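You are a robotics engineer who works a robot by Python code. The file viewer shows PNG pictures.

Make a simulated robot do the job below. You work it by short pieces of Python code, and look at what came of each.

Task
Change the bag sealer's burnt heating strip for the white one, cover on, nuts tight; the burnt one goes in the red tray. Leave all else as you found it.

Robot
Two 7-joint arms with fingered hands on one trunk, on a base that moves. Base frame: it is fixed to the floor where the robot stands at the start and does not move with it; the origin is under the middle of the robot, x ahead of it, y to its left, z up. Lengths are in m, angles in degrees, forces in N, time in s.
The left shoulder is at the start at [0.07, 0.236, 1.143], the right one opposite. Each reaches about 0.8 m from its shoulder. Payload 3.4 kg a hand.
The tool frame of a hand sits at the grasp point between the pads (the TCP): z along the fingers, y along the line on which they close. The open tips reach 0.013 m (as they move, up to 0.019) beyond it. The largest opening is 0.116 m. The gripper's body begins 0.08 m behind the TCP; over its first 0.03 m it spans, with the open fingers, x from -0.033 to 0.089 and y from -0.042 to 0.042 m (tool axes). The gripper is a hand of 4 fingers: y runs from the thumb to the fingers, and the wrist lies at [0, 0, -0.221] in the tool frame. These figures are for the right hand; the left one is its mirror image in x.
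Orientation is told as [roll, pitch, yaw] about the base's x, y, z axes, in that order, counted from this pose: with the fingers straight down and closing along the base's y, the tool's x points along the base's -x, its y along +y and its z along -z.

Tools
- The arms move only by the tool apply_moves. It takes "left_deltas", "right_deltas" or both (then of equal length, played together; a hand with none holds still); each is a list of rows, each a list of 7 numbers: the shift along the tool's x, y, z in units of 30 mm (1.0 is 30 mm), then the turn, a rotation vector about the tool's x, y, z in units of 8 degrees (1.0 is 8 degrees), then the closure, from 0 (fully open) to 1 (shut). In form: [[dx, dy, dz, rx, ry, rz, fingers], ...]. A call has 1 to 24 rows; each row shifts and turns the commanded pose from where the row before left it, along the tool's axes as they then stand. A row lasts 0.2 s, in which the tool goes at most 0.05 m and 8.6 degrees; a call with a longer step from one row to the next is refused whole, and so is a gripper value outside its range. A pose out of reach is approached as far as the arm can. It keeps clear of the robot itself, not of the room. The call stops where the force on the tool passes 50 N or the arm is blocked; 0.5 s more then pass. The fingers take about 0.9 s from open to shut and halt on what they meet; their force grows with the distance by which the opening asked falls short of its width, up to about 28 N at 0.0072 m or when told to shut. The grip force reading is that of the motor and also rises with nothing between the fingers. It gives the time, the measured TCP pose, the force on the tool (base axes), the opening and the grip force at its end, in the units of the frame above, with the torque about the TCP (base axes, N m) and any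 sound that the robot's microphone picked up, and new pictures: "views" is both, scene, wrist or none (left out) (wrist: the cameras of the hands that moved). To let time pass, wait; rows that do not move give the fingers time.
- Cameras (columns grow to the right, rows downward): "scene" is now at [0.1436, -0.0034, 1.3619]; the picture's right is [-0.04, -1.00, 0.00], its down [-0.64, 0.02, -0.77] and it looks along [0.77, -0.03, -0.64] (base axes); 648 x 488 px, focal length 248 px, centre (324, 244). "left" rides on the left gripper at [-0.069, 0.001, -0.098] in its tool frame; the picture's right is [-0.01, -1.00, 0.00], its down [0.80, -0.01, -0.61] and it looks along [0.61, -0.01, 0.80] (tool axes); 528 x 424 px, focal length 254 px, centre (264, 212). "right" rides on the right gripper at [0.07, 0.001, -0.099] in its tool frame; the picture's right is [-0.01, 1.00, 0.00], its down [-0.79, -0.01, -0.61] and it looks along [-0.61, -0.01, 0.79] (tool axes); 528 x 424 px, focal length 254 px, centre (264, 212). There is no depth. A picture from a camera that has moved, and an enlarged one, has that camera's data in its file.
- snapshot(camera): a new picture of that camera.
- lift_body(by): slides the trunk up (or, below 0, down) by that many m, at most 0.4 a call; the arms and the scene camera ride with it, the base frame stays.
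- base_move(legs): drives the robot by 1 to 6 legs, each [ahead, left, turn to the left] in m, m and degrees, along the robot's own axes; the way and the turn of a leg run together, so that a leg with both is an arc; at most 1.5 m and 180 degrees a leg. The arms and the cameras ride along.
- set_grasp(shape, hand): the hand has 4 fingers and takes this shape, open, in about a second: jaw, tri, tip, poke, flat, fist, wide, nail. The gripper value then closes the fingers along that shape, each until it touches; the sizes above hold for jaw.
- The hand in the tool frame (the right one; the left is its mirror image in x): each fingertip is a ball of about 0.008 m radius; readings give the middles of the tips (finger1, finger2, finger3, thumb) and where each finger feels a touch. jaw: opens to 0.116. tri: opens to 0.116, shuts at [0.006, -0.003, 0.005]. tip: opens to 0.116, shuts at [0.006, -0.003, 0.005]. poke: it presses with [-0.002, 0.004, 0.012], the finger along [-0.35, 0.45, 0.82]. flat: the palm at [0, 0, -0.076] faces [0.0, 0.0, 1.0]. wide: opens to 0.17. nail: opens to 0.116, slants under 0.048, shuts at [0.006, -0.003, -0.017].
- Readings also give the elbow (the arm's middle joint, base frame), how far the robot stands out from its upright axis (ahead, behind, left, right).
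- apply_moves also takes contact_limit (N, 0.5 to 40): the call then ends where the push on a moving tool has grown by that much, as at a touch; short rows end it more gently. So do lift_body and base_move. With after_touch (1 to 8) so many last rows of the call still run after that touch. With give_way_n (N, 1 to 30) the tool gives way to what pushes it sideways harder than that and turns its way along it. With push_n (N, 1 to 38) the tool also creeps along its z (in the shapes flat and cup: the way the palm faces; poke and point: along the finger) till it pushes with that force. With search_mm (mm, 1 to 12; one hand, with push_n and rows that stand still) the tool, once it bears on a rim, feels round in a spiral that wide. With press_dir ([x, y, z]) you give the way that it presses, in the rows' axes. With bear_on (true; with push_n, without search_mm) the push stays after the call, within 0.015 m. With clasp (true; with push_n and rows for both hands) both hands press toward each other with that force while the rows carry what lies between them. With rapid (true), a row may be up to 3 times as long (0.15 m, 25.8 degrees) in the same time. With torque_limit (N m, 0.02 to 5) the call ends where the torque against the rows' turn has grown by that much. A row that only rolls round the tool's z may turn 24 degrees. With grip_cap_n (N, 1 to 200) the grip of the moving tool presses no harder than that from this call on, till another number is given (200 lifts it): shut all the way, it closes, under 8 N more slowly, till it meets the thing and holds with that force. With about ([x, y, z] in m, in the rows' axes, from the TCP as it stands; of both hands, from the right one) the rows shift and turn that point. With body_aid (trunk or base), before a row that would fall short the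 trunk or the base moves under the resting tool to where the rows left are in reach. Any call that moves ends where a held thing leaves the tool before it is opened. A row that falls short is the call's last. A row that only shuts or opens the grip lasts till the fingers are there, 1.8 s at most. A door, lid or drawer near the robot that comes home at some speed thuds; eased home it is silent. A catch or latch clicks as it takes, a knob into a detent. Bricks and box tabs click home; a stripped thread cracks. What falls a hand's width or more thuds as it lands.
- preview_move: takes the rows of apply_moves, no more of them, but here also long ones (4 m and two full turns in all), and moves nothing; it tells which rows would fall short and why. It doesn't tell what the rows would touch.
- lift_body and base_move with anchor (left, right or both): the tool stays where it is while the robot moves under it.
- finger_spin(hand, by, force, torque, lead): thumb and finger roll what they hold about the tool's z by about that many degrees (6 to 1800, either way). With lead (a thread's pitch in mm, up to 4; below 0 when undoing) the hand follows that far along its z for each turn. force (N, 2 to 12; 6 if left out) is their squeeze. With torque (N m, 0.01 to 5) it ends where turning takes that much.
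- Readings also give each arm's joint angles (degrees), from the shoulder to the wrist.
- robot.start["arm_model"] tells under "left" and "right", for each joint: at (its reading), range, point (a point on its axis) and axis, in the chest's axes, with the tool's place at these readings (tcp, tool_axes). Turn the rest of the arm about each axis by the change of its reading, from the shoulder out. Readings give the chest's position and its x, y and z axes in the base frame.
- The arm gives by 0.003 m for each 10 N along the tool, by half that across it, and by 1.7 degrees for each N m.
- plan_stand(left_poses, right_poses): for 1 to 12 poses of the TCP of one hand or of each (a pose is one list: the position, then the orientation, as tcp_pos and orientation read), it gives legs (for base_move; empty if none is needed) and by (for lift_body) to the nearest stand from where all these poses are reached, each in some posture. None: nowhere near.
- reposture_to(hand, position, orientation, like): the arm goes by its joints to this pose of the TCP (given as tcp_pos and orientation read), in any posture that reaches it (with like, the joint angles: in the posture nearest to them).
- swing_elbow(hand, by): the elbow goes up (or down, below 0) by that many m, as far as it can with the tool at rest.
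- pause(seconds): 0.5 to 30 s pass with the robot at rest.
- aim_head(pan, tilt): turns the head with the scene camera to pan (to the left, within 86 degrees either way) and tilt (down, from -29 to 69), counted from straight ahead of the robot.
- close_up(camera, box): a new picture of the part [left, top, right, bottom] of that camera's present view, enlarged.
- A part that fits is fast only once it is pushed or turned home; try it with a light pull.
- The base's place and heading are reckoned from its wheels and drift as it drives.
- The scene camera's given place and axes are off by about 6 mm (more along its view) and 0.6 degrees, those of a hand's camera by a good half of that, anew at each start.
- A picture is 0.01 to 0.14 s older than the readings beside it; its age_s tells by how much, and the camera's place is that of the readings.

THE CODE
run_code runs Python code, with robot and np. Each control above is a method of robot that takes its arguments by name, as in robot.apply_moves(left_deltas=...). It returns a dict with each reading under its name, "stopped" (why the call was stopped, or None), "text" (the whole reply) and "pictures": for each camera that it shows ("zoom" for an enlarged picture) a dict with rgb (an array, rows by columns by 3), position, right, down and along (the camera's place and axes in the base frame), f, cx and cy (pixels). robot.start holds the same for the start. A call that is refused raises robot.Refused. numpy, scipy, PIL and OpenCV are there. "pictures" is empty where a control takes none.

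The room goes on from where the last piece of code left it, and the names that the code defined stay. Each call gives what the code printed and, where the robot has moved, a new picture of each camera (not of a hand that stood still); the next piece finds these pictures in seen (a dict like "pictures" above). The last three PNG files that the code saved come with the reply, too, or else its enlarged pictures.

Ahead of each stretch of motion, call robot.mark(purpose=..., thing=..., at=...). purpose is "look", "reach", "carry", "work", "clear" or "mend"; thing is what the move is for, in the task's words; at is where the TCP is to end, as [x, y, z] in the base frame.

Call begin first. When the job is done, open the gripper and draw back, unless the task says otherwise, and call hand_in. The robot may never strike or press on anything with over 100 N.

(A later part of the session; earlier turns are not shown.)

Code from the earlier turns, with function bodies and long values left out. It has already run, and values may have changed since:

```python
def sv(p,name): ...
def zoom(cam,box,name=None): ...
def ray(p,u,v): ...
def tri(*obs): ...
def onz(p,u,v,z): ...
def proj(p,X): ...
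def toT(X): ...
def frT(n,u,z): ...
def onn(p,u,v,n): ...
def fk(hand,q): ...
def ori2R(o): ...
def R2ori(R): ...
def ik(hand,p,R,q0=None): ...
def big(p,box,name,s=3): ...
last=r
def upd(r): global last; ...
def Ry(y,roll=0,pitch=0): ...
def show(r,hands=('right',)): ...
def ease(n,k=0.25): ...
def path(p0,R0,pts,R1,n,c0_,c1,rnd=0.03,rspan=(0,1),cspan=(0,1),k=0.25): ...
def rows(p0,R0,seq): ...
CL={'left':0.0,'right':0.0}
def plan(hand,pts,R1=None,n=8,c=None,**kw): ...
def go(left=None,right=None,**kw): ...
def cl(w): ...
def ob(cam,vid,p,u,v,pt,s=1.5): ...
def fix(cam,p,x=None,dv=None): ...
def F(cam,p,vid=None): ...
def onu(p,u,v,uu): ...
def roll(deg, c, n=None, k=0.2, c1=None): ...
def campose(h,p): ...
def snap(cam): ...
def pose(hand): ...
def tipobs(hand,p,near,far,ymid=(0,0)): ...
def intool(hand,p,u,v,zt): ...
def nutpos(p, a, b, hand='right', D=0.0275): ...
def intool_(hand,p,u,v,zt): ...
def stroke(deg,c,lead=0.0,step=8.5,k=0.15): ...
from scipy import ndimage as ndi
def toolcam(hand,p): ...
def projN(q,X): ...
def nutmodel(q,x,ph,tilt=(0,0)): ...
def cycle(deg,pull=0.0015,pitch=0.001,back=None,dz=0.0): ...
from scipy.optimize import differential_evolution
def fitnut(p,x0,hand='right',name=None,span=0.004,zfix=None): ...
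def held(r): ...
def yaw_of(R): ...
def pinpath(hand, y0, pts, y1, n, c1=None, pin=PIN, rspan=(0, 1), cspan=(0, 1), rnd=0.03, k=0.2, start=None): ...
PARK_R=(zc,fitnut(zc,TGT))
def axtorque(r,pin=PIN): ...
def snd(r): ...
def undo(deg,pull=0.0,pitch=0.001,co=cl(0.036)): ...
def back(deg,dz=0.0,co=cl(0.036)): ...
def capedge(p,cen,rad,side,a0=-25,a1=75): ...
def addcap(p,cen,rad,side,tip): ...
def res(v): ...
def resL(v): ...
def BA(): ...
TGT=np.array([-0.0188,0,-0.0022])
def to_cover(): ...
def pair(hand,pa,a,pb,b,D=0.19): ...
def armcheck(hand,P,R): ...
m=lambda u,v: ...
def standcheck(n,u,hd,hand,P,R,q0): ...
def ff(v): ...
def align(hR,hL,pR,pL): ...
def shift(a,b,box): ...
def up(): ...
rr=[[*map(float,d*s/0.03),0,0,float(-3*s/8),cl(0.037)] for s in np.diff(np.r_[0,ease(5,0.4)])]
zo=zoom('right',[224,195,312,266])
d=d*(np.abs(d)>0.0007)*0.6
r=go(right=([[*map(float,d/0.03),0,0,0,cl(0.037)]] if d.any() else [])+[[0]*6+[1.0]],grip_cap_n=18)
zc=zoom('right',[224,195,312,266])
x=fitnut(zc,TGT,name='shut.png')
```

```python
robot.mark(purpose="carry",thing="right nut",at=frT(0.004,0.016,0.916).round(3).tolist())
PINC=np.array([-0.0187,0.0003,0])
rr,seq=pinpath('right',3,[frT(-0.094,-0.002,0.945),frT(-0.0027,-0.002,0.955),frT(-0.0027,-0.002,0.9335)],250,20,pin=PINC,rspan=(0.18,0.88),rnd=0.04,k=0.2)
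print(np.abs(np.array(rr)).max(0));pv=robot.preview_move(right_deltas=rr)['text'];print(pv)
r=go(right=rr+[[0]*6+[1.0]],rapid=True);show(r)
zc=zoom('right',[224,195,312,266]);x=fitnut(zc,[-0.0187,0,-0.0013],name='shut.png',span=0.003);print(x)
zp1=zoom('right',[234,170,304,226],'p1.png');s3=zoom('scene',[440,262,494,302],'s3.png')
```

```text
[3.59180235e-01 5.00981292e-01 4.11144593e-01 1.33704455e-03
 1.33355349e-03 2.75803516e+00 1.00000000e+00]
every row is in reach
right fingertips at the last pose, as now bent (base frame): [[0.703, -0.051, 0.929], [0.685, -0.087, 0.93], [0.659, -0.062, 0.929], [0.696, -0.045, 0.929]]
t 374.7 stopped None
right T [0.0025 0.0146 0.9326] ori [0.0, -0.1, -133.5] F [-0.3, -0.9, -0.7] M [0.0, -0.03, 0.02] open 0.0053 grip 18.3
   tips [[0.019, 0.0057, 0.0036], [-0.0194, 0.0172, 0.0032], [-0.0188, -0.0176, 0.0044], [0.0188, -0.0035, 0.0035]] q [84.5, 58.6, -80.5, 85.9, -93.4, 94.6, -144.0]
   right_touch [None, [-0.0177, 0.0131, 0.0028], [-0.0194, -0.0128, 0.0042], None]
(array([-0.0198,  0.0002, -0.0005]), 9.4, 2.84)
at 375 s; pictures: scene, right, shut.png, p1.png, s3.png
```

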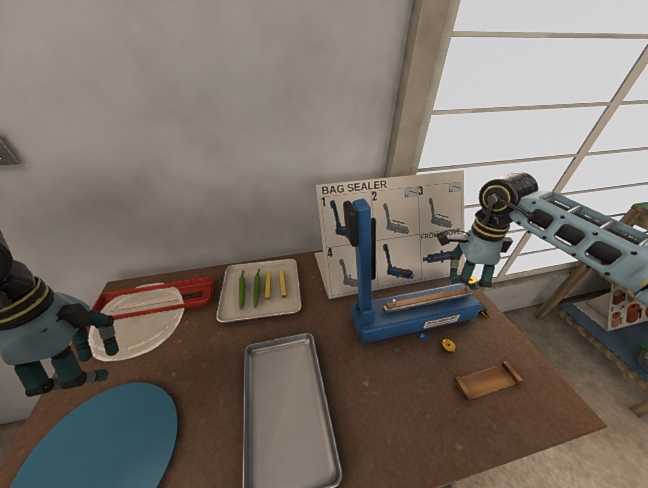

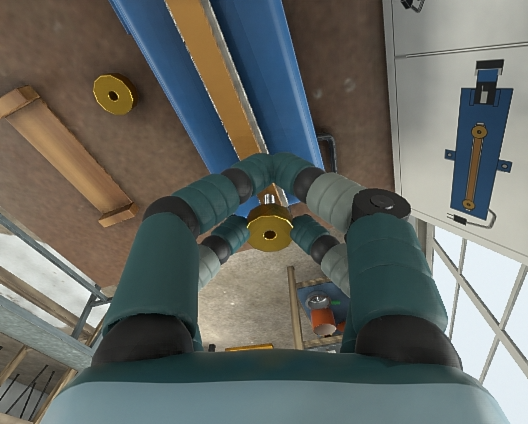

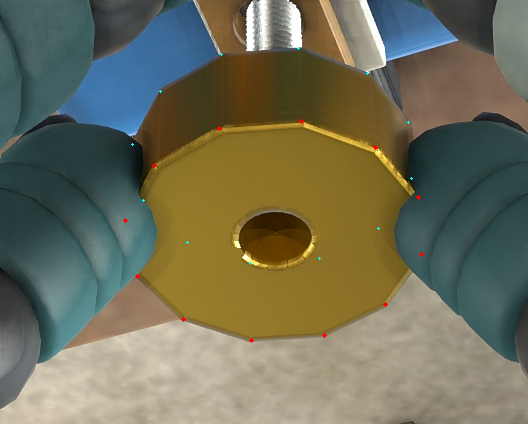

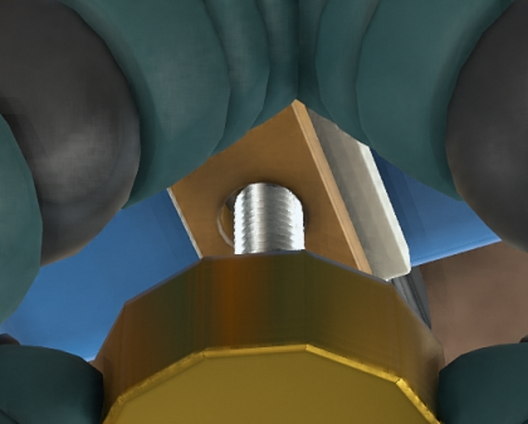

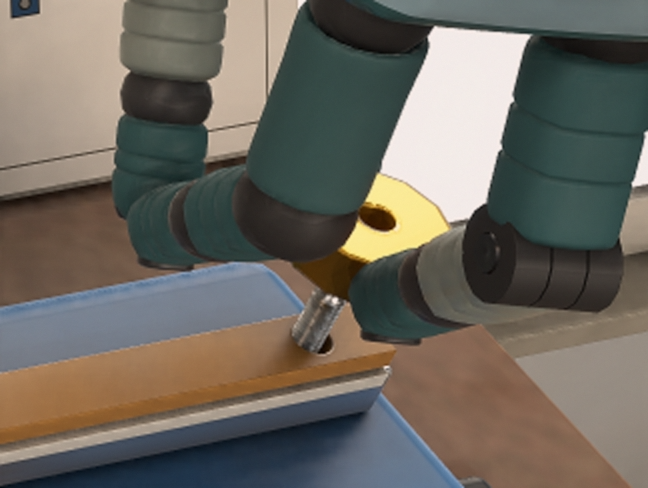

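```python
P,R=campose('right',zp1);print(toT(P),R2ori(R));zt_=P[2]-0.8966
print('hole',intool('right',zp1,263,215,zt_),'post y',intool('right',zp1,269,235,zt_-0.003))
print('post by map',R.T@(frT(-0.0027,-0.002,0.9108)-P))
for z in(-0.002,-0.001,0): print('nut top',intool('right',zc,275,240,z))
a=fix('scene',s3);pb=onz(a,309,341,0.8966);print('post base',toT(pb),'nut top',[toT(onz(a,377,217,z)) for z in(P[2]+0.0005,P[2]+0.002)])
def fittilt(p,x0,ph0):
    q=toolcam('right',p);im=np.asarray(p['rgb']).astype(float)
    G=np.stack([np.stack([ndi.gaussian_filter(im[...,c],1.2,order=o) for c in range(3)],-1) for o in((0,1),(1,0))],0);t=np.linspace(.08,.92,10)[:,None,None]
    def edges(A,B):
        E=B-A;n=np.c_[E[:,1],-E[:,0]];n/=np.linalg.norm(n,axis=1)[:,None];S=(A+t*E).reshape(-1,2);n=np.tile(n,(10,1));s=np.zeros(len(S))
        for c in range(3): s+=(ndi.map_coordinates(G[0,...,c],[S[:,1],S[:,0]],order=1)*n[:,0]+ndi.map_coordinates(G[1,...,c],[S[:,1],S[:,0]],order=1)*n[:,1])**2
        return np.sqrt(np.minimum(np.sqrt(s),20)).mean()
    def score(v):
        T,B=nutmodel(q,v[:3],v[3],v[4:6]);o=np.argsort((B[:-1,1]+B[1:,1]))[:5];k=np.argsort(np.abs(T[:-1,0]+T[1:,0]-2*T[:-1,0].mean()))[:9]
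        return -(edges(T[k],T[k+1])*0.6+edges(B[o],B[o+1])*0.4)
    b=[(x0[i]-0.002,x0[i]+0.002) for i in range(3)]+[(np.radians(ph0-4),np.radians(ph0+4)),(-0.12,0.12),(-0.15,0.15)]
    s=differential_evolution(score,b,seed=1,popsize=25,tol=1e-5,maxiter=120,polish=False);return s.x[:3].round(4),np.degrees(s.x[3:]).round(1)
print(fittilt(zc,[-0.019,0.0003,-0.001],10),fittilt(zo,[-0.019,-0.0003,-0.002],12))
```

```text
[0.0018 0.0155 0.9335] [-8.45075005e-03 -1.53245273e-01 -1.33478909e+02]
hole [-0.021   0.0002  0.0369] post y [-0.0211  0.0007  0.0339]
post by map [-0.01788061  0.00170371  0.02273641]
nut top [-0.0185  0.0003 -0.002 ]
nut top [-0.0194  0.0003 -0.001 ]
nut top [-0.0203  0.0003  0.    ]
post base [-0.0037 -0.0017  0.8966] nut top [array([-4.10e-03, -8.00e-04,  9.34e-01]), array([-5.200e-03,  6.000e-04,  9.355e-01])]
(array([-0.0193, -0.    , -0.0013]), array([ 9.5, -1.8,  0.6])) (array([-0.0204, -0.0002, -0.    ]), array([13.6,  1.4, -0.7]))
at 375 s; pictures: none, as the robot has not moved
```

```python
r=go(right=[[-0.0005/0.03,0.0002/0.03,0.002/0.03,0,0,0,1.0]]+[[0,0,0.002/0.03,0,0,0,1.0]]*10,contact_limit=3.5);show(r)
zc=zoom('right',[224,195,312,266],'shut.png');print(fittilt(zc,[-0.019,0.0003,-0.001],10));print(toT(pose('right')[0]))
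```

```text
t 377.2 stopped stopped in row 10 (right hand): the force on the tool changed by as much as was asked; the commanded pose now lies on the row's line, as far along as the tool got
right T [0.0032 0.0145 0.9157] ori [0.0, -0.1, -133.6] F [1.0, 2.4, -0.3] M [0.01, -0.01, -0.02] open 0.0053 grip 18.2
   tips [[0.019, 0.0057, 0.0036], [-0.0194, 0.0172, 0.0032], [-0.0188, -0.0176, 0.0044], [0.0188, -0.0035, 0.0035]] q [82.8, 58.7, -81.1, 85.7, -94.2, 92.5, -144.2]
   right_touch [None, [-0.0183, 0.0128, 0.0029], [-0.0188, -0.0137, 0.0039], None]
(array([-0.0188,  0.0001, -0.0012]), array([ 9.8, -0.3,  0.1]))
[0.0035 0.0162 0.9162]
at 377 s; pictures: scene, right, shut.png
```

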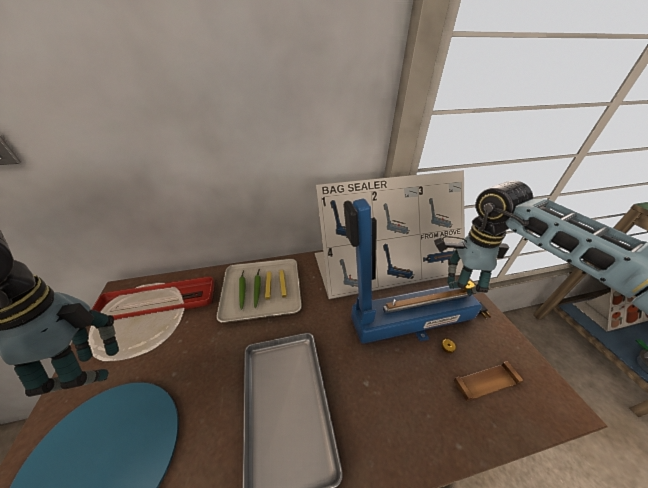

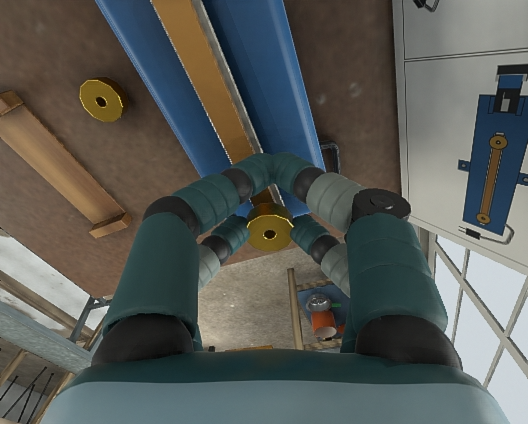

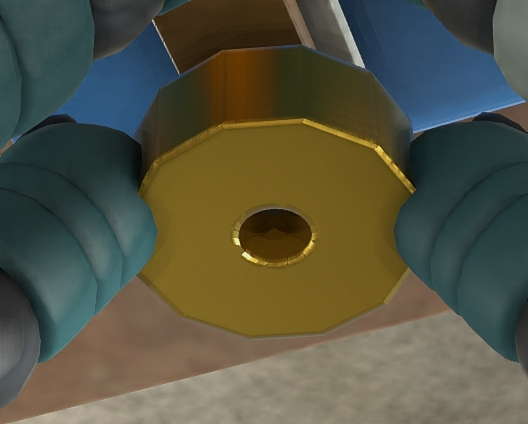

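```python
robot.mark(purpose="work",thing="right nut",at=frT(-0.015,0.013,0.915).round(3).tolist())
AB0=np.array([-0.0192,0,0])
rr=[[0.0003/0.03,0,0.0009/0.03,0,0,0,1.0]]+stroke(-300,1.0,lead=0.001,step=18)+[[0]*6+[1.0]]*2
r=go(right=rr,about=AB0.tolist(),rapid=True);show(r);print(axtorque(r),snd(r))
zc=zoom('right',[224,195,312,266],'shut.png');print(fittilt(zc,[-0.019,0.0003,-0.001],10));print(toT(pose('right')[0]))
```

```text
t 382.1 stopped None
right T [-0.0161  0.0111  0.9163] ori [-0.2, -0.2, -73.7] F [0.0, 2.4, -1.4] M [0.05, 0.05, 0.02] open 0.0055 grip 17.8
   tips [[0.019, 0.0057, 0.0036], [-0.0188, 0.0188, 0.0038], [-0.0191, -0.0168, 0.0046], [0.0188, -0.0035, 0.0035]] q [76.5, 62.2, -73.6, 90.7, -96.4, 94.5, 156.7]
   left_mean force [-0.1, 0.38, 0.31]
   right_mean force [0.7, 2.97, -1.19]
   right_touch [None, [-0.0189, 0.0153, 0.0046], [-0.0193, -0.0124, 0.0036], None]
-0.009 []
(array([-0.0183,  0.0005, -0.0014]), array([ 7. , -0.6, -0.4]))
[-0.0165  0.0108  0.9163]
at 382 s; pictures: scene, right, shut.png
```

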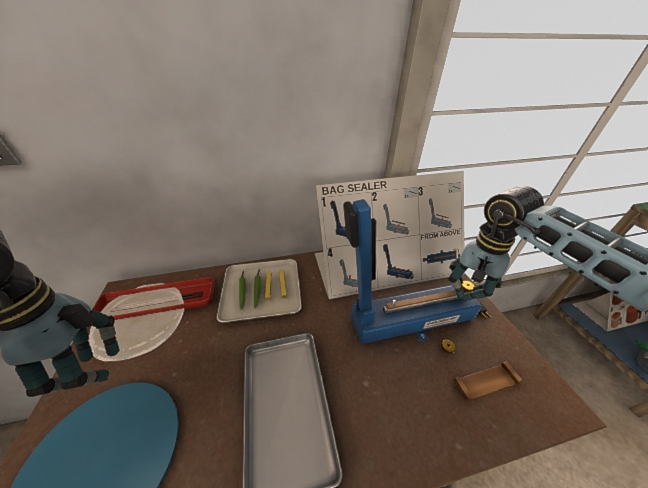

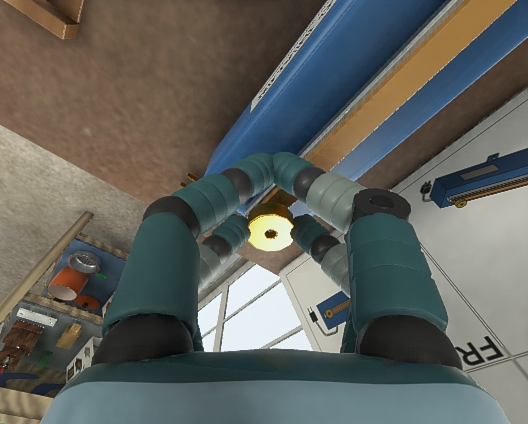

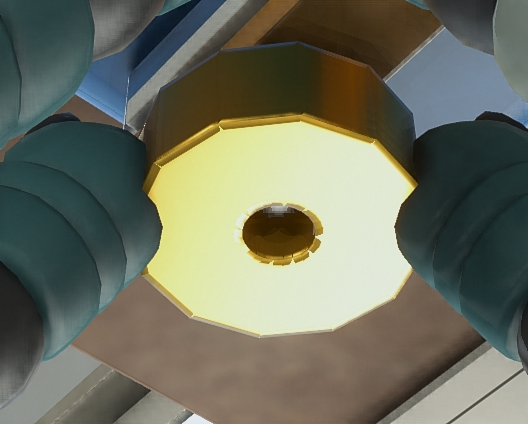

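```python
TGT=np.array([-0.0188,0,-0.0022])
def swingback(deg,co=cl(0.038)):
    return go(right=[[0]*6+[co]]+stroke(deg,co,step=24),about=AB0.tolist(),rapid=True)
def regrip(co=cl(0.038),cap=20):
    zo=zoom('right',[224,195,312,266]);x,ph,sc=fitnut(zo,TGT,name='open.png');d=x-TGT
    P,R=campose('right',zo);print('open',x,ph,sc,'top',toT(P+R@x))
    if sc<2.8 or np.abs(d).max()>0.0038: return None,zo
    d=d*np.array([0.7,0.7,0.7])
    return go(right=[[*map(float,d/0.03),0,0,0,co],[0]*6+[1.0]],grip_cap_n=cap),zo
def screw(deg,step=22,tl=0.3):
    r=go(right=stroke(-deg,1.0,lead=0.001,step=step)+[[0]*6+[1.0]]*2,about=AB0.tolist(),rapid=step>8.6,torque_limit=tl)
    zc=zoom('right',[224,195,312,266],'shut.png')
    print(r['time'],r['stopped'],'yaw',round(yaw_of(ori2R(r['right_orientation']))),'F',r.get('right_mean force',r['right_wrist_force']),'Mz',axtorque(r),snd(r));return r
for i in range(2):
    r=swingback(300)
    if r['stopped']: show(r);break
    r,zo=regrip()
    if r is None or r['stopped']: break
    r=screw(300)
    if r['stopped']: break
```

```text
open [-0.0192  0.0001  0.0009] 7.1 3.12 top [-0.0037 -0.0034  0.9164]
396.0 None yaw -50 F [-0.02, 0.64, 1.35] Mz -0.013 []
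open [-0.0191 -0.0003 -0.0022] 14.1 3.11 top [-0.0031 -0.0036  0.9148]
407.6 None yaw -50 F [3.68, -0.13, -0.37] Mz 0.034 []
at 408 s; pictures: scene, right, open.png, shut.png
```

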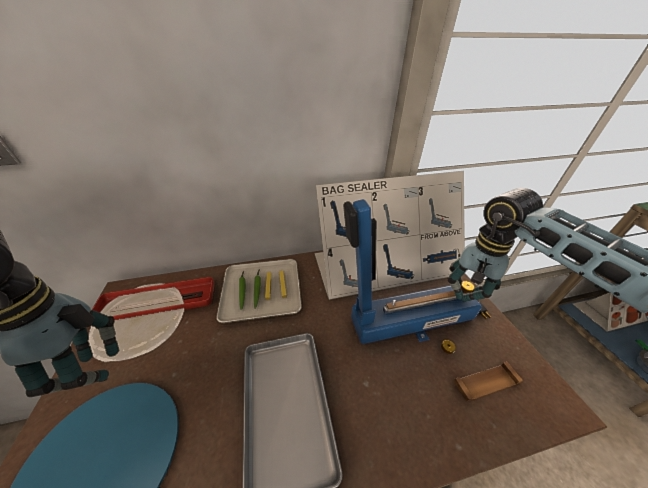

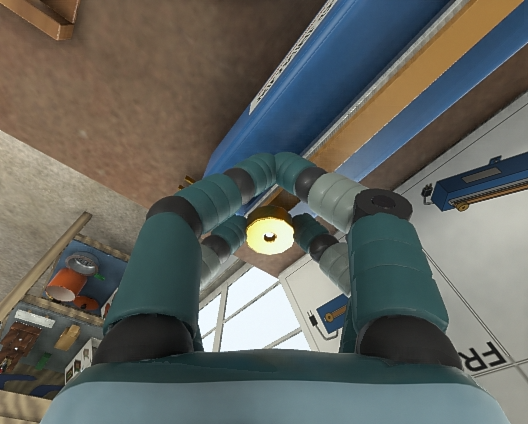

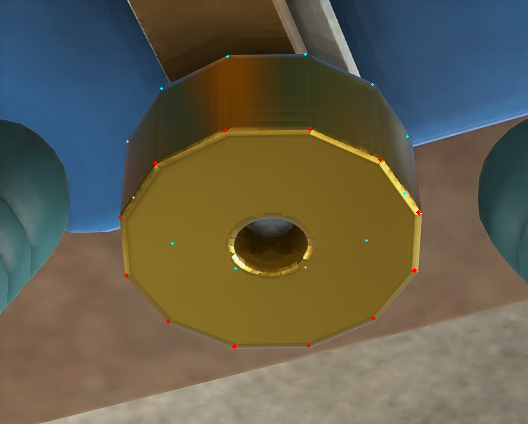

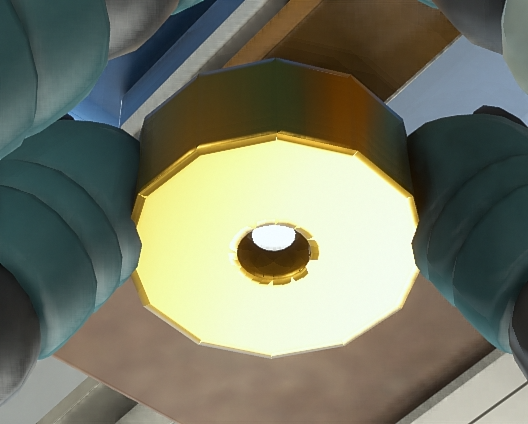

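```python
r=swingback(300);r,zo=regrip()
if r is not None and not r['stopped']:
    r=screw(300)
    if not r['stopped']:
        r=swingback(300);r,zo=regrip()
        if r is not None and not r['stopped']:
            print(axtorque(r))
            r=screw(170,step=8.5,tl=0.2)
show(last)
```

```text
open [-0.0174 -0.0001 -0.0027] 1.7 3.09 top [-0.0043 -0.0025  0.9152]
421.8 None yaw -50 F [0.89, -1.28, -1.19] Mz 0.031 []
open [-0.0185  0.0004 -0.0039] 2.2 3.09 top [-0.003  -0.0019  0.9142]
0.011
Traceback (most recent call last):
  File "code104", line 9, in <module>
    r=screw(170,step=8.5,tl=0.2)
  File "code103", line 12, in screw
    r=go(right=stroke(-deg,1.0,lead=0.001,step=step)+[[0]*6+[1.0]]*2,about=AB0.tolist(),rapid=step>8.6,torque_limit=tl)
  File "code12", line 46, in go
    r=upd(robot.apply_moves(**a,**kw))
          ~~~~~~~~~~~~~~~~~^^^^^^^^^^
Refused: the rows must be a list of 1 to 24 entries
at 429 s; pictures: scene, right, shut.png, open.png
```

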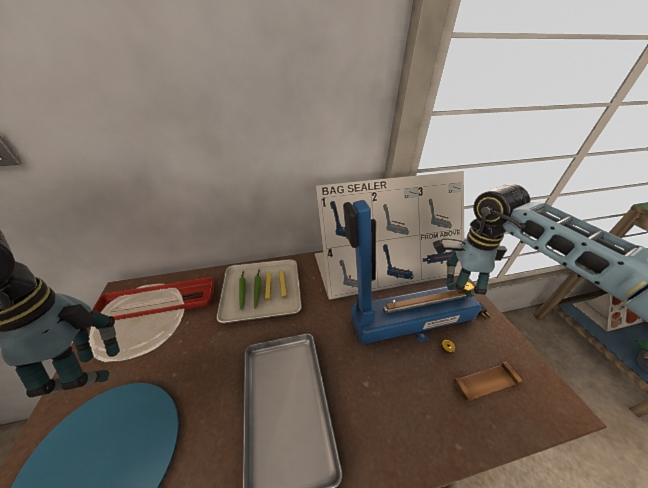

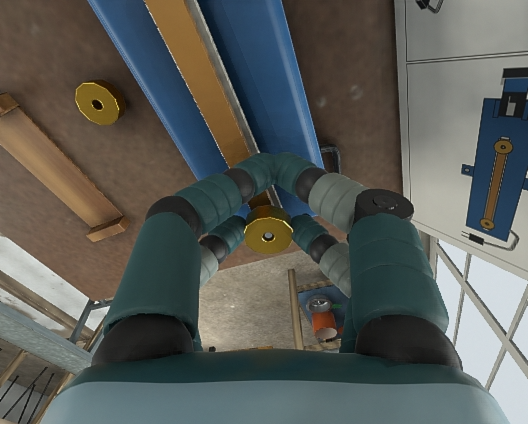

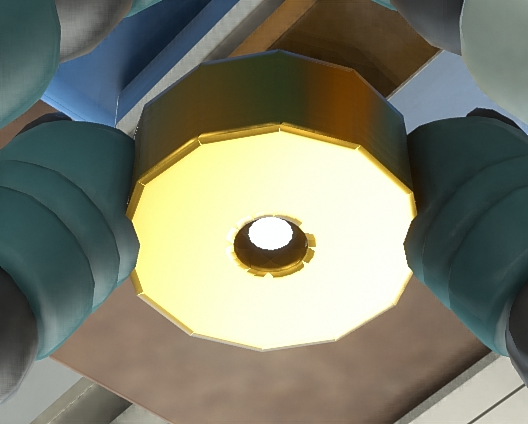

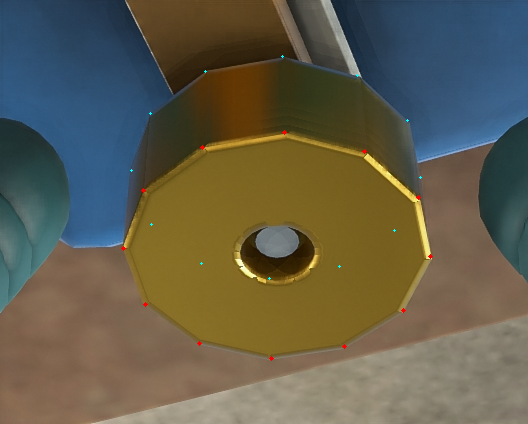

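```python
rr=[[0,0,0.001*a/360/0.03,0,0,a/8,1.0] for a in [6,12,16,18,18,18,18,18,16,14,12,10,9,8,8,8,8,8,8,8,8,8,8,8]]
print(sum(w[5] for w in rr)*8)
r=go(right=rr,about=AB0.tolist(),rapid=True,torque_limit=0.2);show(r);print(axtorque(r),snd(r),yaw_of(ori2R(r['right_orientation'])))
zc=zoom('right',[224,195,312,266]);print(fitnut(zc,TGT,name='shut.png'))
```

```text
273.0
t 434.6 stopped None
right T [-0.0194  0.0043  0.9108] ori [-0.2, 0.1, -46.5] F [0.0, 0.9, -1.8] M [0.06, -0.01, 0.07] open 0.0047 grip 20.0
   tips [[0.0192, 0.0069, 0.0043], [-0.0188, 0.0181, 0.0039], [-0.019, -0.0197, 0.0047], [0.0187, -0.0022, 0.0038]] q [76.9, 63.5, -75.0, 91.0, -95.9, 93.4, 128.8]
   right_touch [None, [-0.0196, 0.0129, 0.0031], [-0.0173, -0.014, 0.0037], None]
0.058 [] -22.855837335517055
(array([-0.0199,  0.    , -0.0014]), 11.0, 2.92)
at 435 s; pictures: scene, right, shut.png
```

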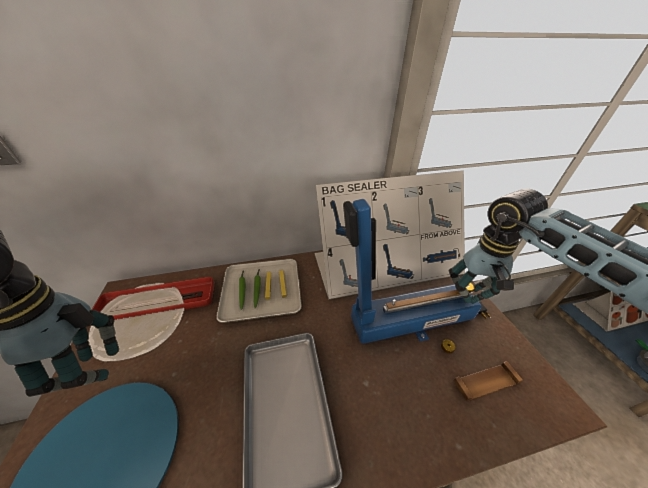

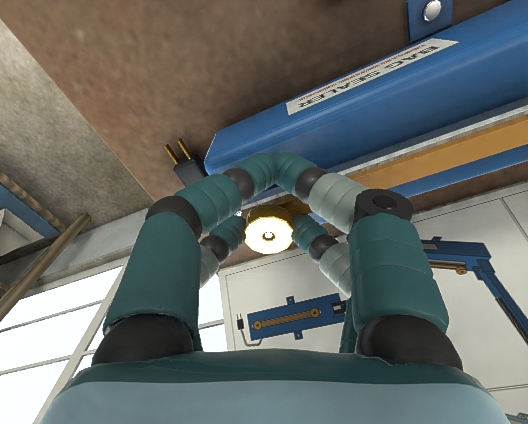

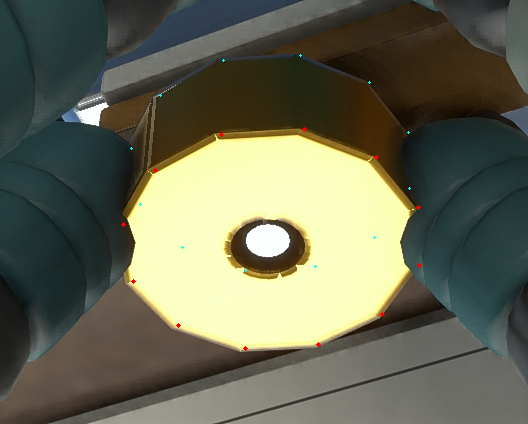

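```python
def snug(a,tl=0.25):
    r=go(right=stroke(-a,1.0,lead=0.0,step=5,k=0.1)+[[0]*6+[1.0]]*2,about=AB0.tolist(),torque_limit=tl)
    zc=zoom('right',[224,195,312,266]);x=fitnut(zc,TGT,name='shut.png');y=yaw_of(ori2R(r['right_orientation']))
    print(r['stopped'],'yaw',round(y,1),'F',r.get('right_mean force',r['right_wrist_force']),'Mz',axtorque(r),'nut',x,'world phase',round((y-x[1])%30,1),r['right_fingertips'][1:3],snd(r));return r
print('before',round((yaw_of(ori2R(last['right_orientation']))-11.0)%30,1))
for a in(12,12):
    r=snug(a)
    if r['stopped'] or axtorque(r)>0.2: break
```

```text
before 26.1
None yaw -34.9 F [0.76, 1.31, -1.88] Mz 0.045 nut (array([-0.02  ,  0.    , -0.0012]), 10.8, 2.96) world phase 14.3 [[-0.0188, 0.0181, 0.0039], [-0.019, -0.0197, 0.0047]] []
None yaw -46.9 F [0.26, 1.31, -1.53] Mz 0.077 nut (array([-0.0187, -0.0006, -0.0026]), 11.7, 3.0) world phase 1.4 [[-0.0188, 0.0181, 0.0039], [-0.019, -0.0197, 0.0047]] []
at 437 s; pictures: scene, right, shut.png
```

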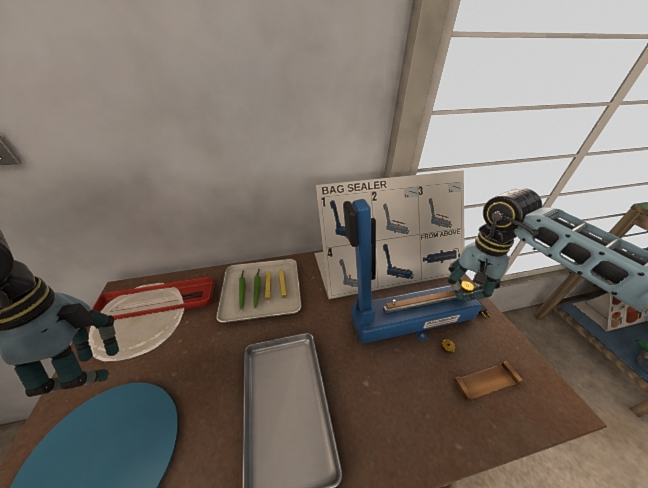

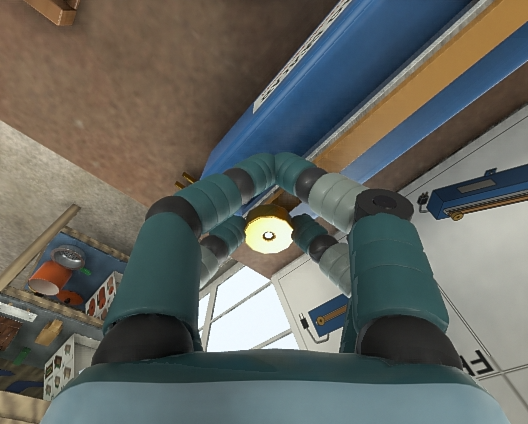

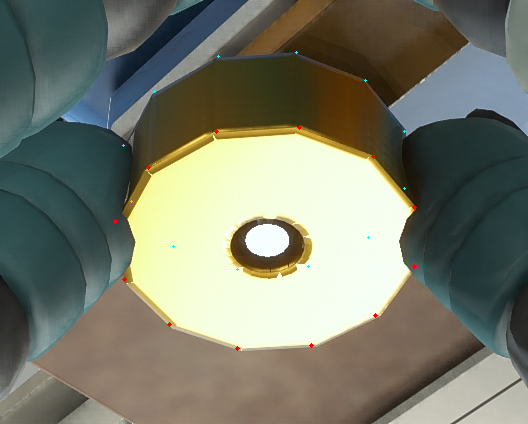

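```python
r=swingback(150);r,zo=regrip()
print(axtorque(r))
if r is not None and not r['stopped']:
    r=go(right=stroke(-140,1.0,lead=0.0005,step=7,k=0.08),about=AB0.tolist(),torque_limit=0.2)
    zc=zoom('right',[224,195,312,266]);x=fitnut(zc,TGT,name='shut.png');y=yaw_of(ori2R(r['right_orientation']))
    show(r);print('yaw',round(y,1),'Mz',axtorque(r),x,snd(r))
```

```text
open [-0.0179 -0.001  -0.0009] 10.5 3.14 top [-0.003  -0.0023  0.9129]
-0.024
t 444.5 stopped stopped in row 8 (right hand): the torque grew by the amount asked; the commanded pose is now the measured one
right T [-0.0121 -0.021   0.9121] ori [-0.3, 0.2, 34.8] F [0.2, -2.1, -0.5] M [0.02, -0.02, 0.14] open 0.0037 grip 20.2
   tips [[0.0198, 0.0073, 0.0044], [-0.0188, 0.0181, 0.0037], [-0.0185, -0.0175, 0.0043], [0.0187, -0.0017, 0.0044]] q [78.6, 62.9, -76.5, 85.6, -95.8, 92.7, 42.7]
   right_touch [None, [-0.0192, 0.0138, 0.004], [-0.0182, -0.0121, 0.0032], None]
yaw 58.4 Mz 0.175 (array([-0.0183,  0.0005, -0.0026]), 3.2, 2.92) []
at 445 s; pictures: scene, right, open.png, shut.png
```

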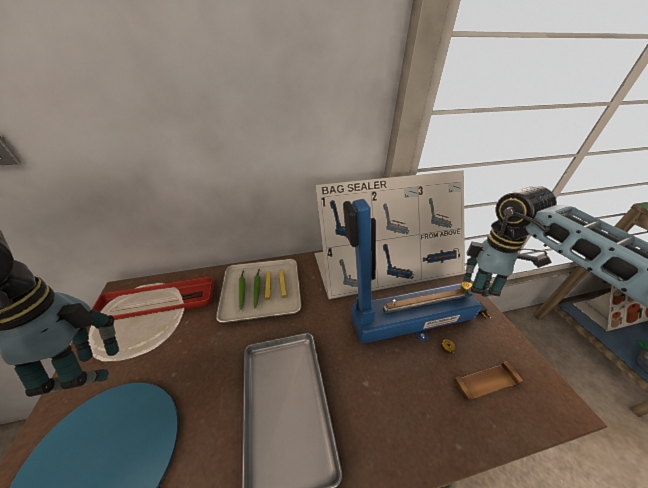

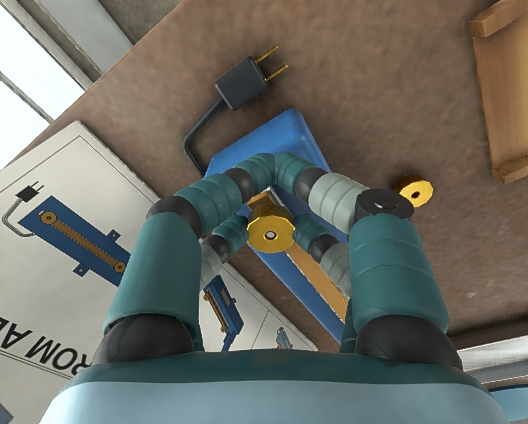

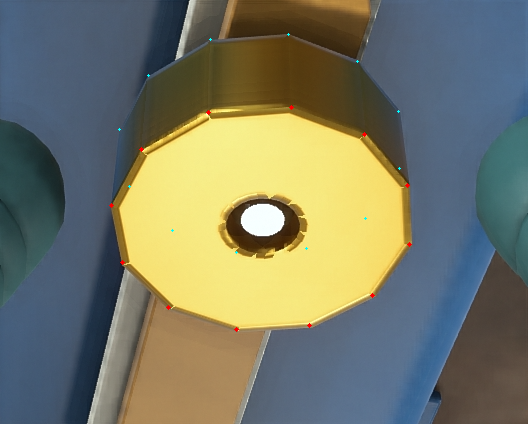

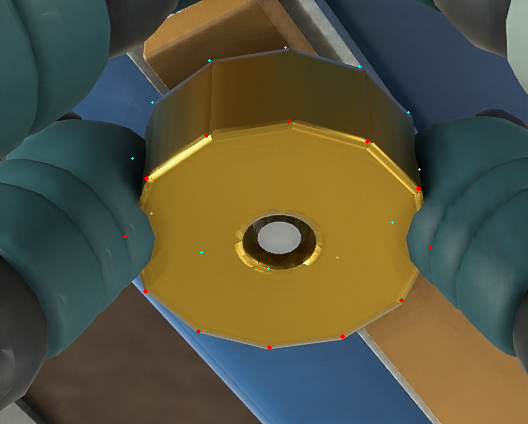

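```python
print('world phase before',round((y-x[1])%30,1))
r=go(right=stroke(-32,1.0,lead=0.0,step=4,k=0.08),about=AB0.tolist(),torque_limit=0.15)
zc=zoom('right',[224,195,312,266]);x=fitnut(zc,TGT,name='shut.png');y=yaw_of(ori2R(r['right_orientation']))
show(r);print('yaw',round(y,1),'Mz',axtorque(r),x,'world phase',round((y-x[1])%30,1),snd(r))
```

```text
world phase before 25.2
t 446.1 stopped stopped in row 4 (right hand): the torque grew by the amount asked; the commanded pose is now the measured one
right T [-0.0143 -0.0166  0.9106] ori [-0.2, 0.4, 23.7] F [-0.9, -1.7, 0.1] M [-0.01, 0.04, 0.22] open 0.0037 grip 20.1
   tips [[0.0198, 0.0073, 0.0044], [-0.0191, 0.0188, 0.0044], [-0.0185, -0.0175, 0.0043], [0.0187, -0.0017, 0.0044]] q [78.1, 63.2, -76.0, 86.6, -95.9, 93.1, 54.5]
   right_touch [None, [-0.0193, 0.014, 0.0039], [-0.0174, -0.0118, 0.0038], None]
yaw 47.3 Mz 0.243 (array([-0.0175,  0.0005, -0.0029]), 0.1, 2.92) world phase 17.2 []
at 446 s; pictures: scene, right, shut.png
```

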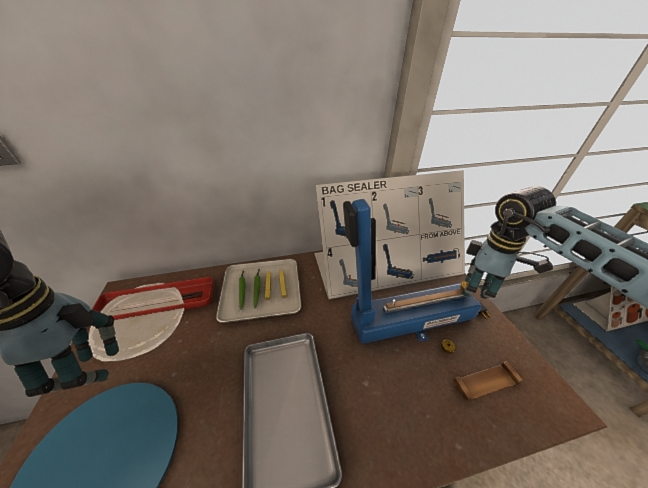

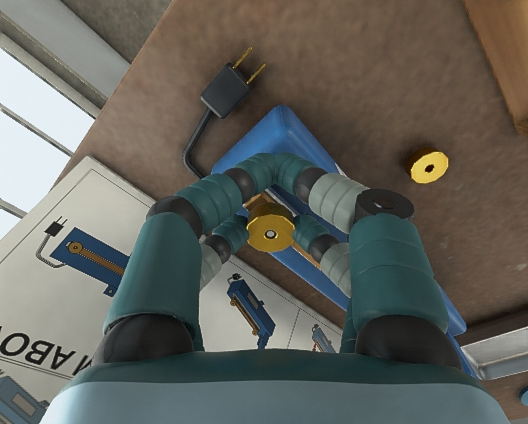

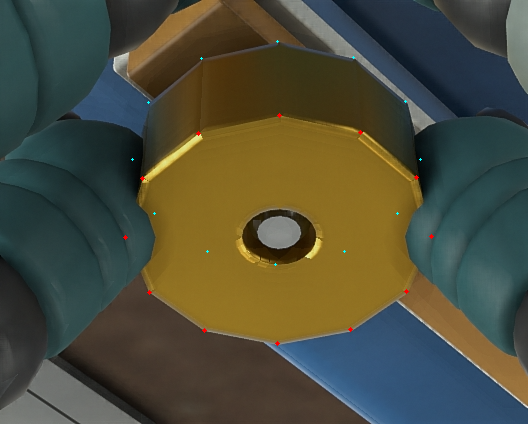

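```python
robot.mark(purpose="clear",thing="right nut",at=frT(-0.03,0.0,0.945).round(3).tolist())
r=go(right=[[0]*6+[cl(0.04)]])
ZR_T=zoom('right',[224,195,312,266],'tightR.png')
robot.mark(purpose="reach",thing="left nut",at=frT(-0.113,0.083,0.836).round(3).tolist())
def mv():
    rr,seq=pinpath('right',47,[frT(-0.003,-0.002,0.95),frT(-0.094,0.075,0.935),frT(-0.0945,0.083,0.858)],0,14,rnd=0.035,k=0.25,rspan=(0.12,0.7));return go(right=rr+[[0]*6+[cl(0.04)]])
r=mv()
if r['stopped'] and 'left the tool' in r['stopped']: r=mv()
show(r)
zo=zoom('right',[224,165,312,236]);x=fitnut(zo,[-0.019,0,0.0215],name='open.png',span=0.006);print(x)
```

```text
t 450.4 stopped None
right T [-0.1129  0.0818  0.8585] ori [-0.1, -0.2, -24.0] F [0.1, -0.2, -0.7] M [-0.01, 0.07, -0.01] open 0.0405 grip 0.0
   tips [[0.0193, 0.0276, 0.0056], [-0.0194, 0.0279, 0.0043], [-0.0189, -0.0288, 0.0041], [0.0188, -0.0282, 0.003]] q [67.4, 75.5, -77.6, 120.9, -99.9, 84.5, 124.7]
(array([-0.0176,  0.    ,  0.022 ]), 4.2, 3.15)
at 450 s; pictures: scene, right, tightR.png, open.png
```

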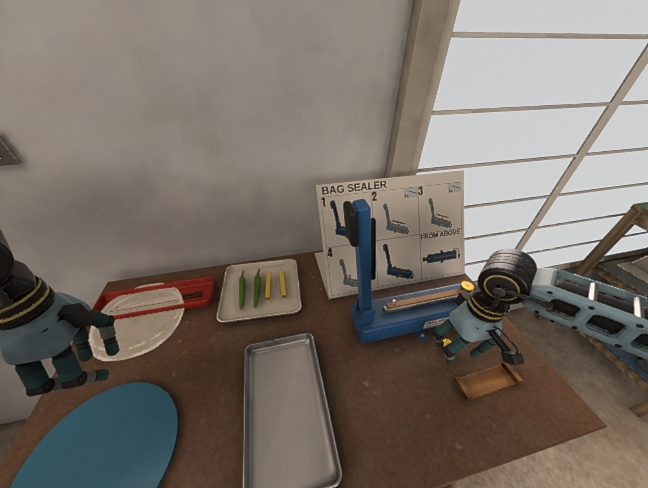

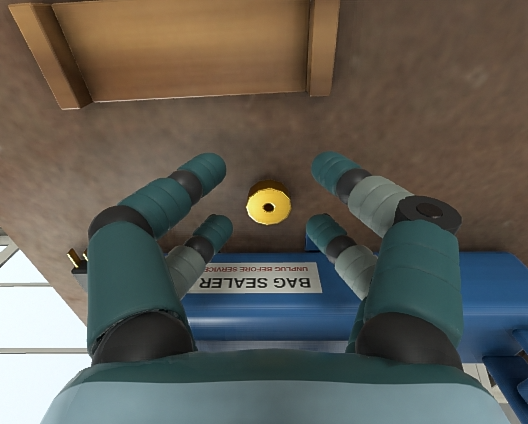

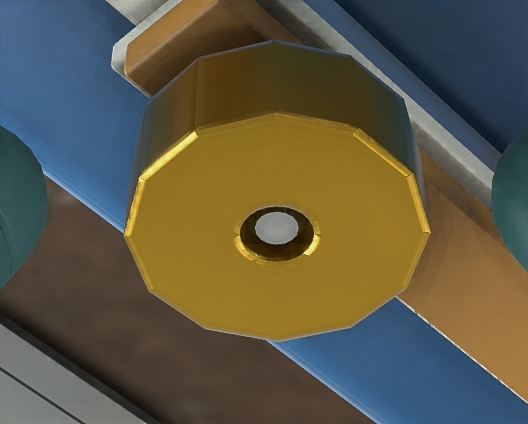

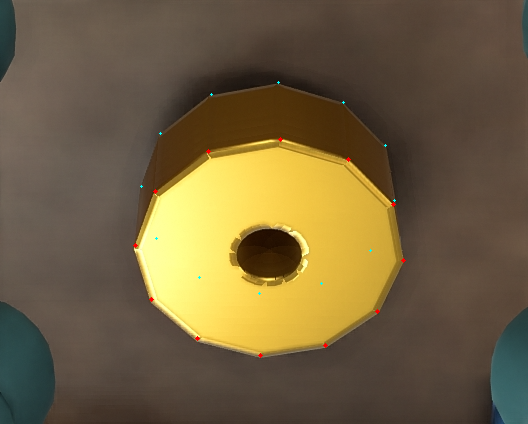

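```python
d=x[0]-np.array([-0.0188,0,-0.0012])
rr=[[*map(float,d*s/0.03),0,0,float(-10*s/8),cl(0.037)] for s in np.diff(np.r_[0,ease(5,0.4)])]
r=go(right=rr,about=[-0.019,0,0])
zo=zoom('right',[224,195,312,266]);x=fitnut(zo,TGT,name='open.png');print(x)
d=x[0]-np.array([-0.0188,0,-0.0012]);d=d*(np.abs(d)>0.0009)*0.6
r=go(right=([[*map(float,d/0.03),0,0,0,cl(0.037)]] if d.any() else [])+[[0]*6+[1.0]],grip_cap_n=18);show(r)
zc=zoom('right',[224,195,312,266],'shut.png');print(fittilt(zc,[-0.019,0,-0.001],x[1]))
```

```text
(array([-0.0183, -0.0006, -0.0035]), 14.3, 3.16)
t 454.4 stopped None
right T [-0.1134  0.0794  0.8355] ori [-0.2, -0.3, -13.6] F [-0.2, -0.7, -0.4] M [0.0, 0.04, 0.0] open 0.0056 grip 18.1
   tips [[0.0192, 0.006, 0.0036], [-0.019, 0.0168, 0.0044], [-0.0189, -0.0193, 0.0041], [0.0188, -0.0039, 0.0034]] q [65.0, 75.3, -79.2, 119.8, -102.5, 81.2, 114.0]
   right_touch [None, [-0.0183, 0.0124, 0.0037], [-0.0195, -0.0137, 0.0038], None]
(array([-0.0187, -0.0009, -0.0027]), array([11.8,  0.1,  1.1]))
at 454 s; pictures: scene, right, open.png, shut.png
```

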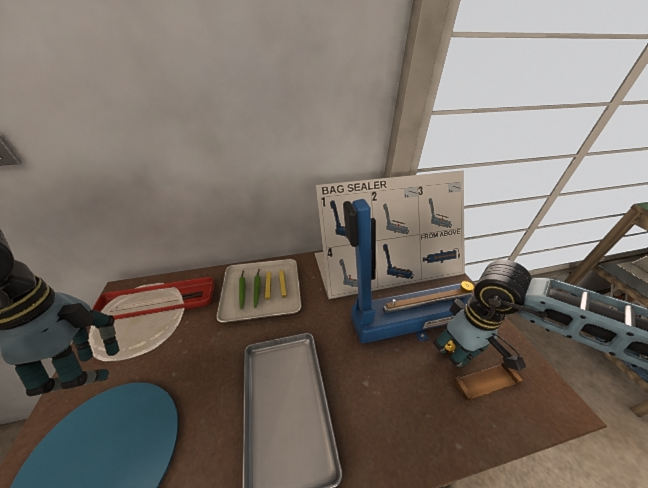

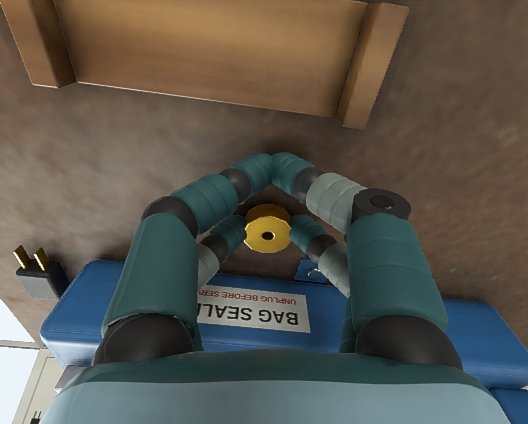

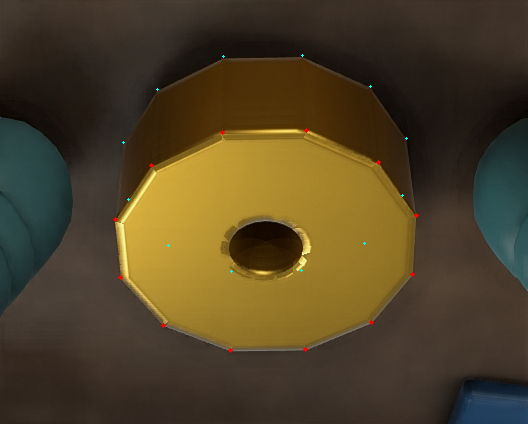

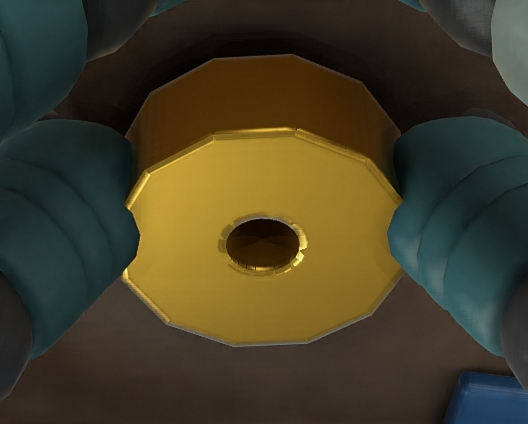

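```python
robot.mark(purpose="carry",thing="left nut",at=frT(0.016,0.188,0.914).round(3).tolist())
PINC=np.array([-0.0187,-0.0009,0])
rr,seq=pinpath('right',10,[frT(-0.094,0.083,0.935),frT(-0.005,0.125,0.943),frT(-0.003,0.187,0.94),frT(-0.003,0.1878,0.9305)],180,20,pin=PINC,rspan=(0.22,0.78),rnd=0.035,k=0.25)
print(np.abs(np.array(rr)).max(0));pv=robot.preview_move(right_deltas=rr)['text'];print(pv)
r=go(right=rr+[[0]*6+[1.0]],rapid=True);show(r)
zc=zoom('right',[224,195,312,266],'shut.png');x=fittilt(zc,[-0.0187,-0.0009,-0.0027],11);print(x)
zp1=zoom('right',[234,170,304,226],'p1.png');s3=zoom('scene',[335,190,465,325],'s3.png')
```

```text
[0.41278533 0.76384173 0.54832251 0.00288928 0.00291432 2.53017814
 1.        ]
every row is in reach
right fingertips at the last pose, as now bent (base frame): [[0.78, 0.079, 0.926], [0.741, 0.084, 0.926], [0.755, 0.117, 0.926], [0.784, 0.088, 0.927]]
t 458.8 stopped None
right T [0.0161 0.1854 0.9304] ori [0.2, -0.2, 156.1] F [0.5, -1.1, -0.5] M [-0.03, 0.01, -0.04] open 0.0056 grip 18.4
   tips [[0.0192, 0.006, 0.0036], [-0.019, 0.0168, 0.0044], [-0.0189, -0.0193, 0.0041], [0.0188, -0.0039, 0.0034]] q [83.0, 41.1, -79.2, 94.3, -94.9, 96.8, -47.9]
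   right_touch [None, [-0.0179, 0.0122, 0.0033], [-0.0193, -0.0146, 0.004], None]
(array([-0.0203, -0.0007, -0.0007]), array([12.1,  0.9,  1.9]))
at 459 s; pictures: scene, right, shut.png, p1.png, s3.png
```

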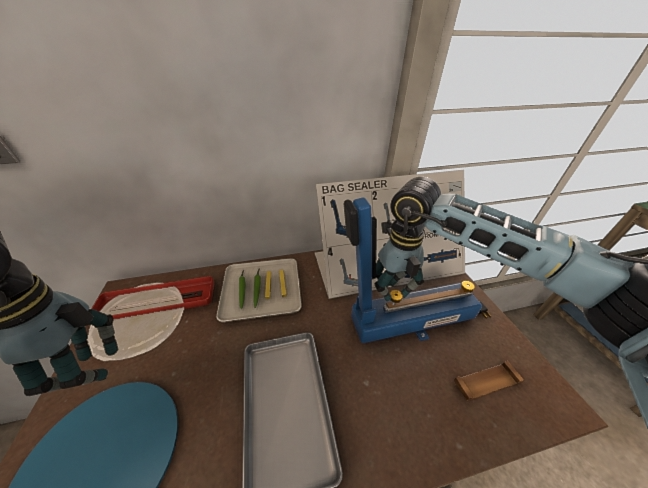

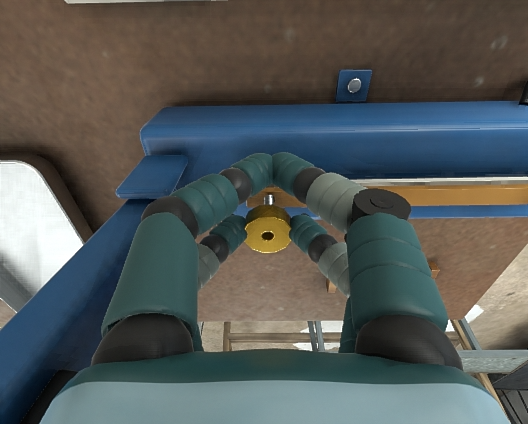

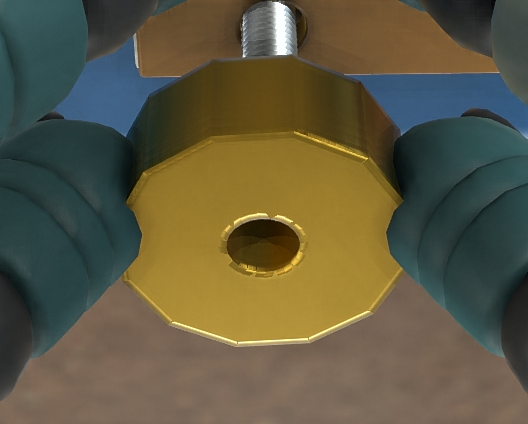

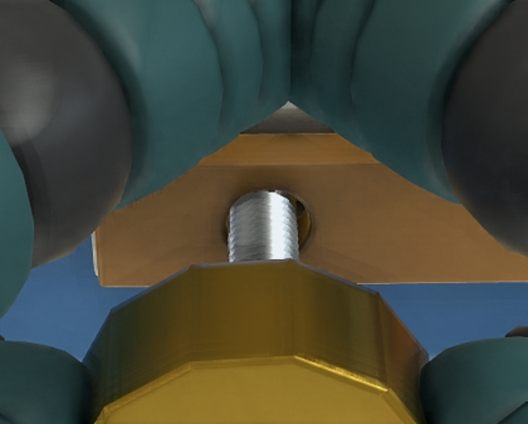

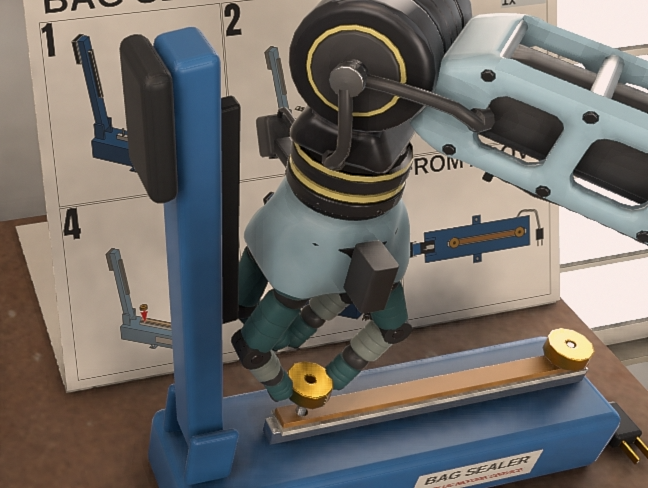

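```python
r=go(right=[[0,0.0007/0.03,0.002/0.03,0,0,0,1.0]]+[[0,0,0.002/0.03,0,0,0,1.0]]*9,contact_limit=3.5);show(r)
zc=zoom('right',[224,195,312,266],'shut.png');print(fittilt(zc,[-0.019,-0.0007,-0.002],11));print(toT(pose('right')[0]))
```

```text
t 460.4 stopped stopped in row 5 (right hand): the force on the tool changed by as much as was asked; the commanded pose now lies on the row's line, as far along as the tool got
right T [0.0149 0.1865 0.9259] ori [0.3, -0.2, 156.1] F [-0.6, -1.5, 0.9] M [-0.01, 0.03, 0.02] open 0.0056 grip 18.3
   tips [[0.0192, 0.006, 0.0036], [-0.019, 0.0168, 0.0044], [-0.0189, -0.0193, 0.0041], [0.0188, -0.0039, 0.0034]] q [82.6, 41.2, -79.4, 94.4, -95.3, 96.3, -48.0]
   right_touch [None, [-0.0177, 0.0122, 0.0036], [-0.0185, -0.0139, 0.0037], None]
(array([-0.0205, -0.0009, -0.0008]), array([11.5,  0.4,  4.3]))
[0.0144 0.1876 0.9266]
at 460 s; pictures: scene, right, shut.png
```

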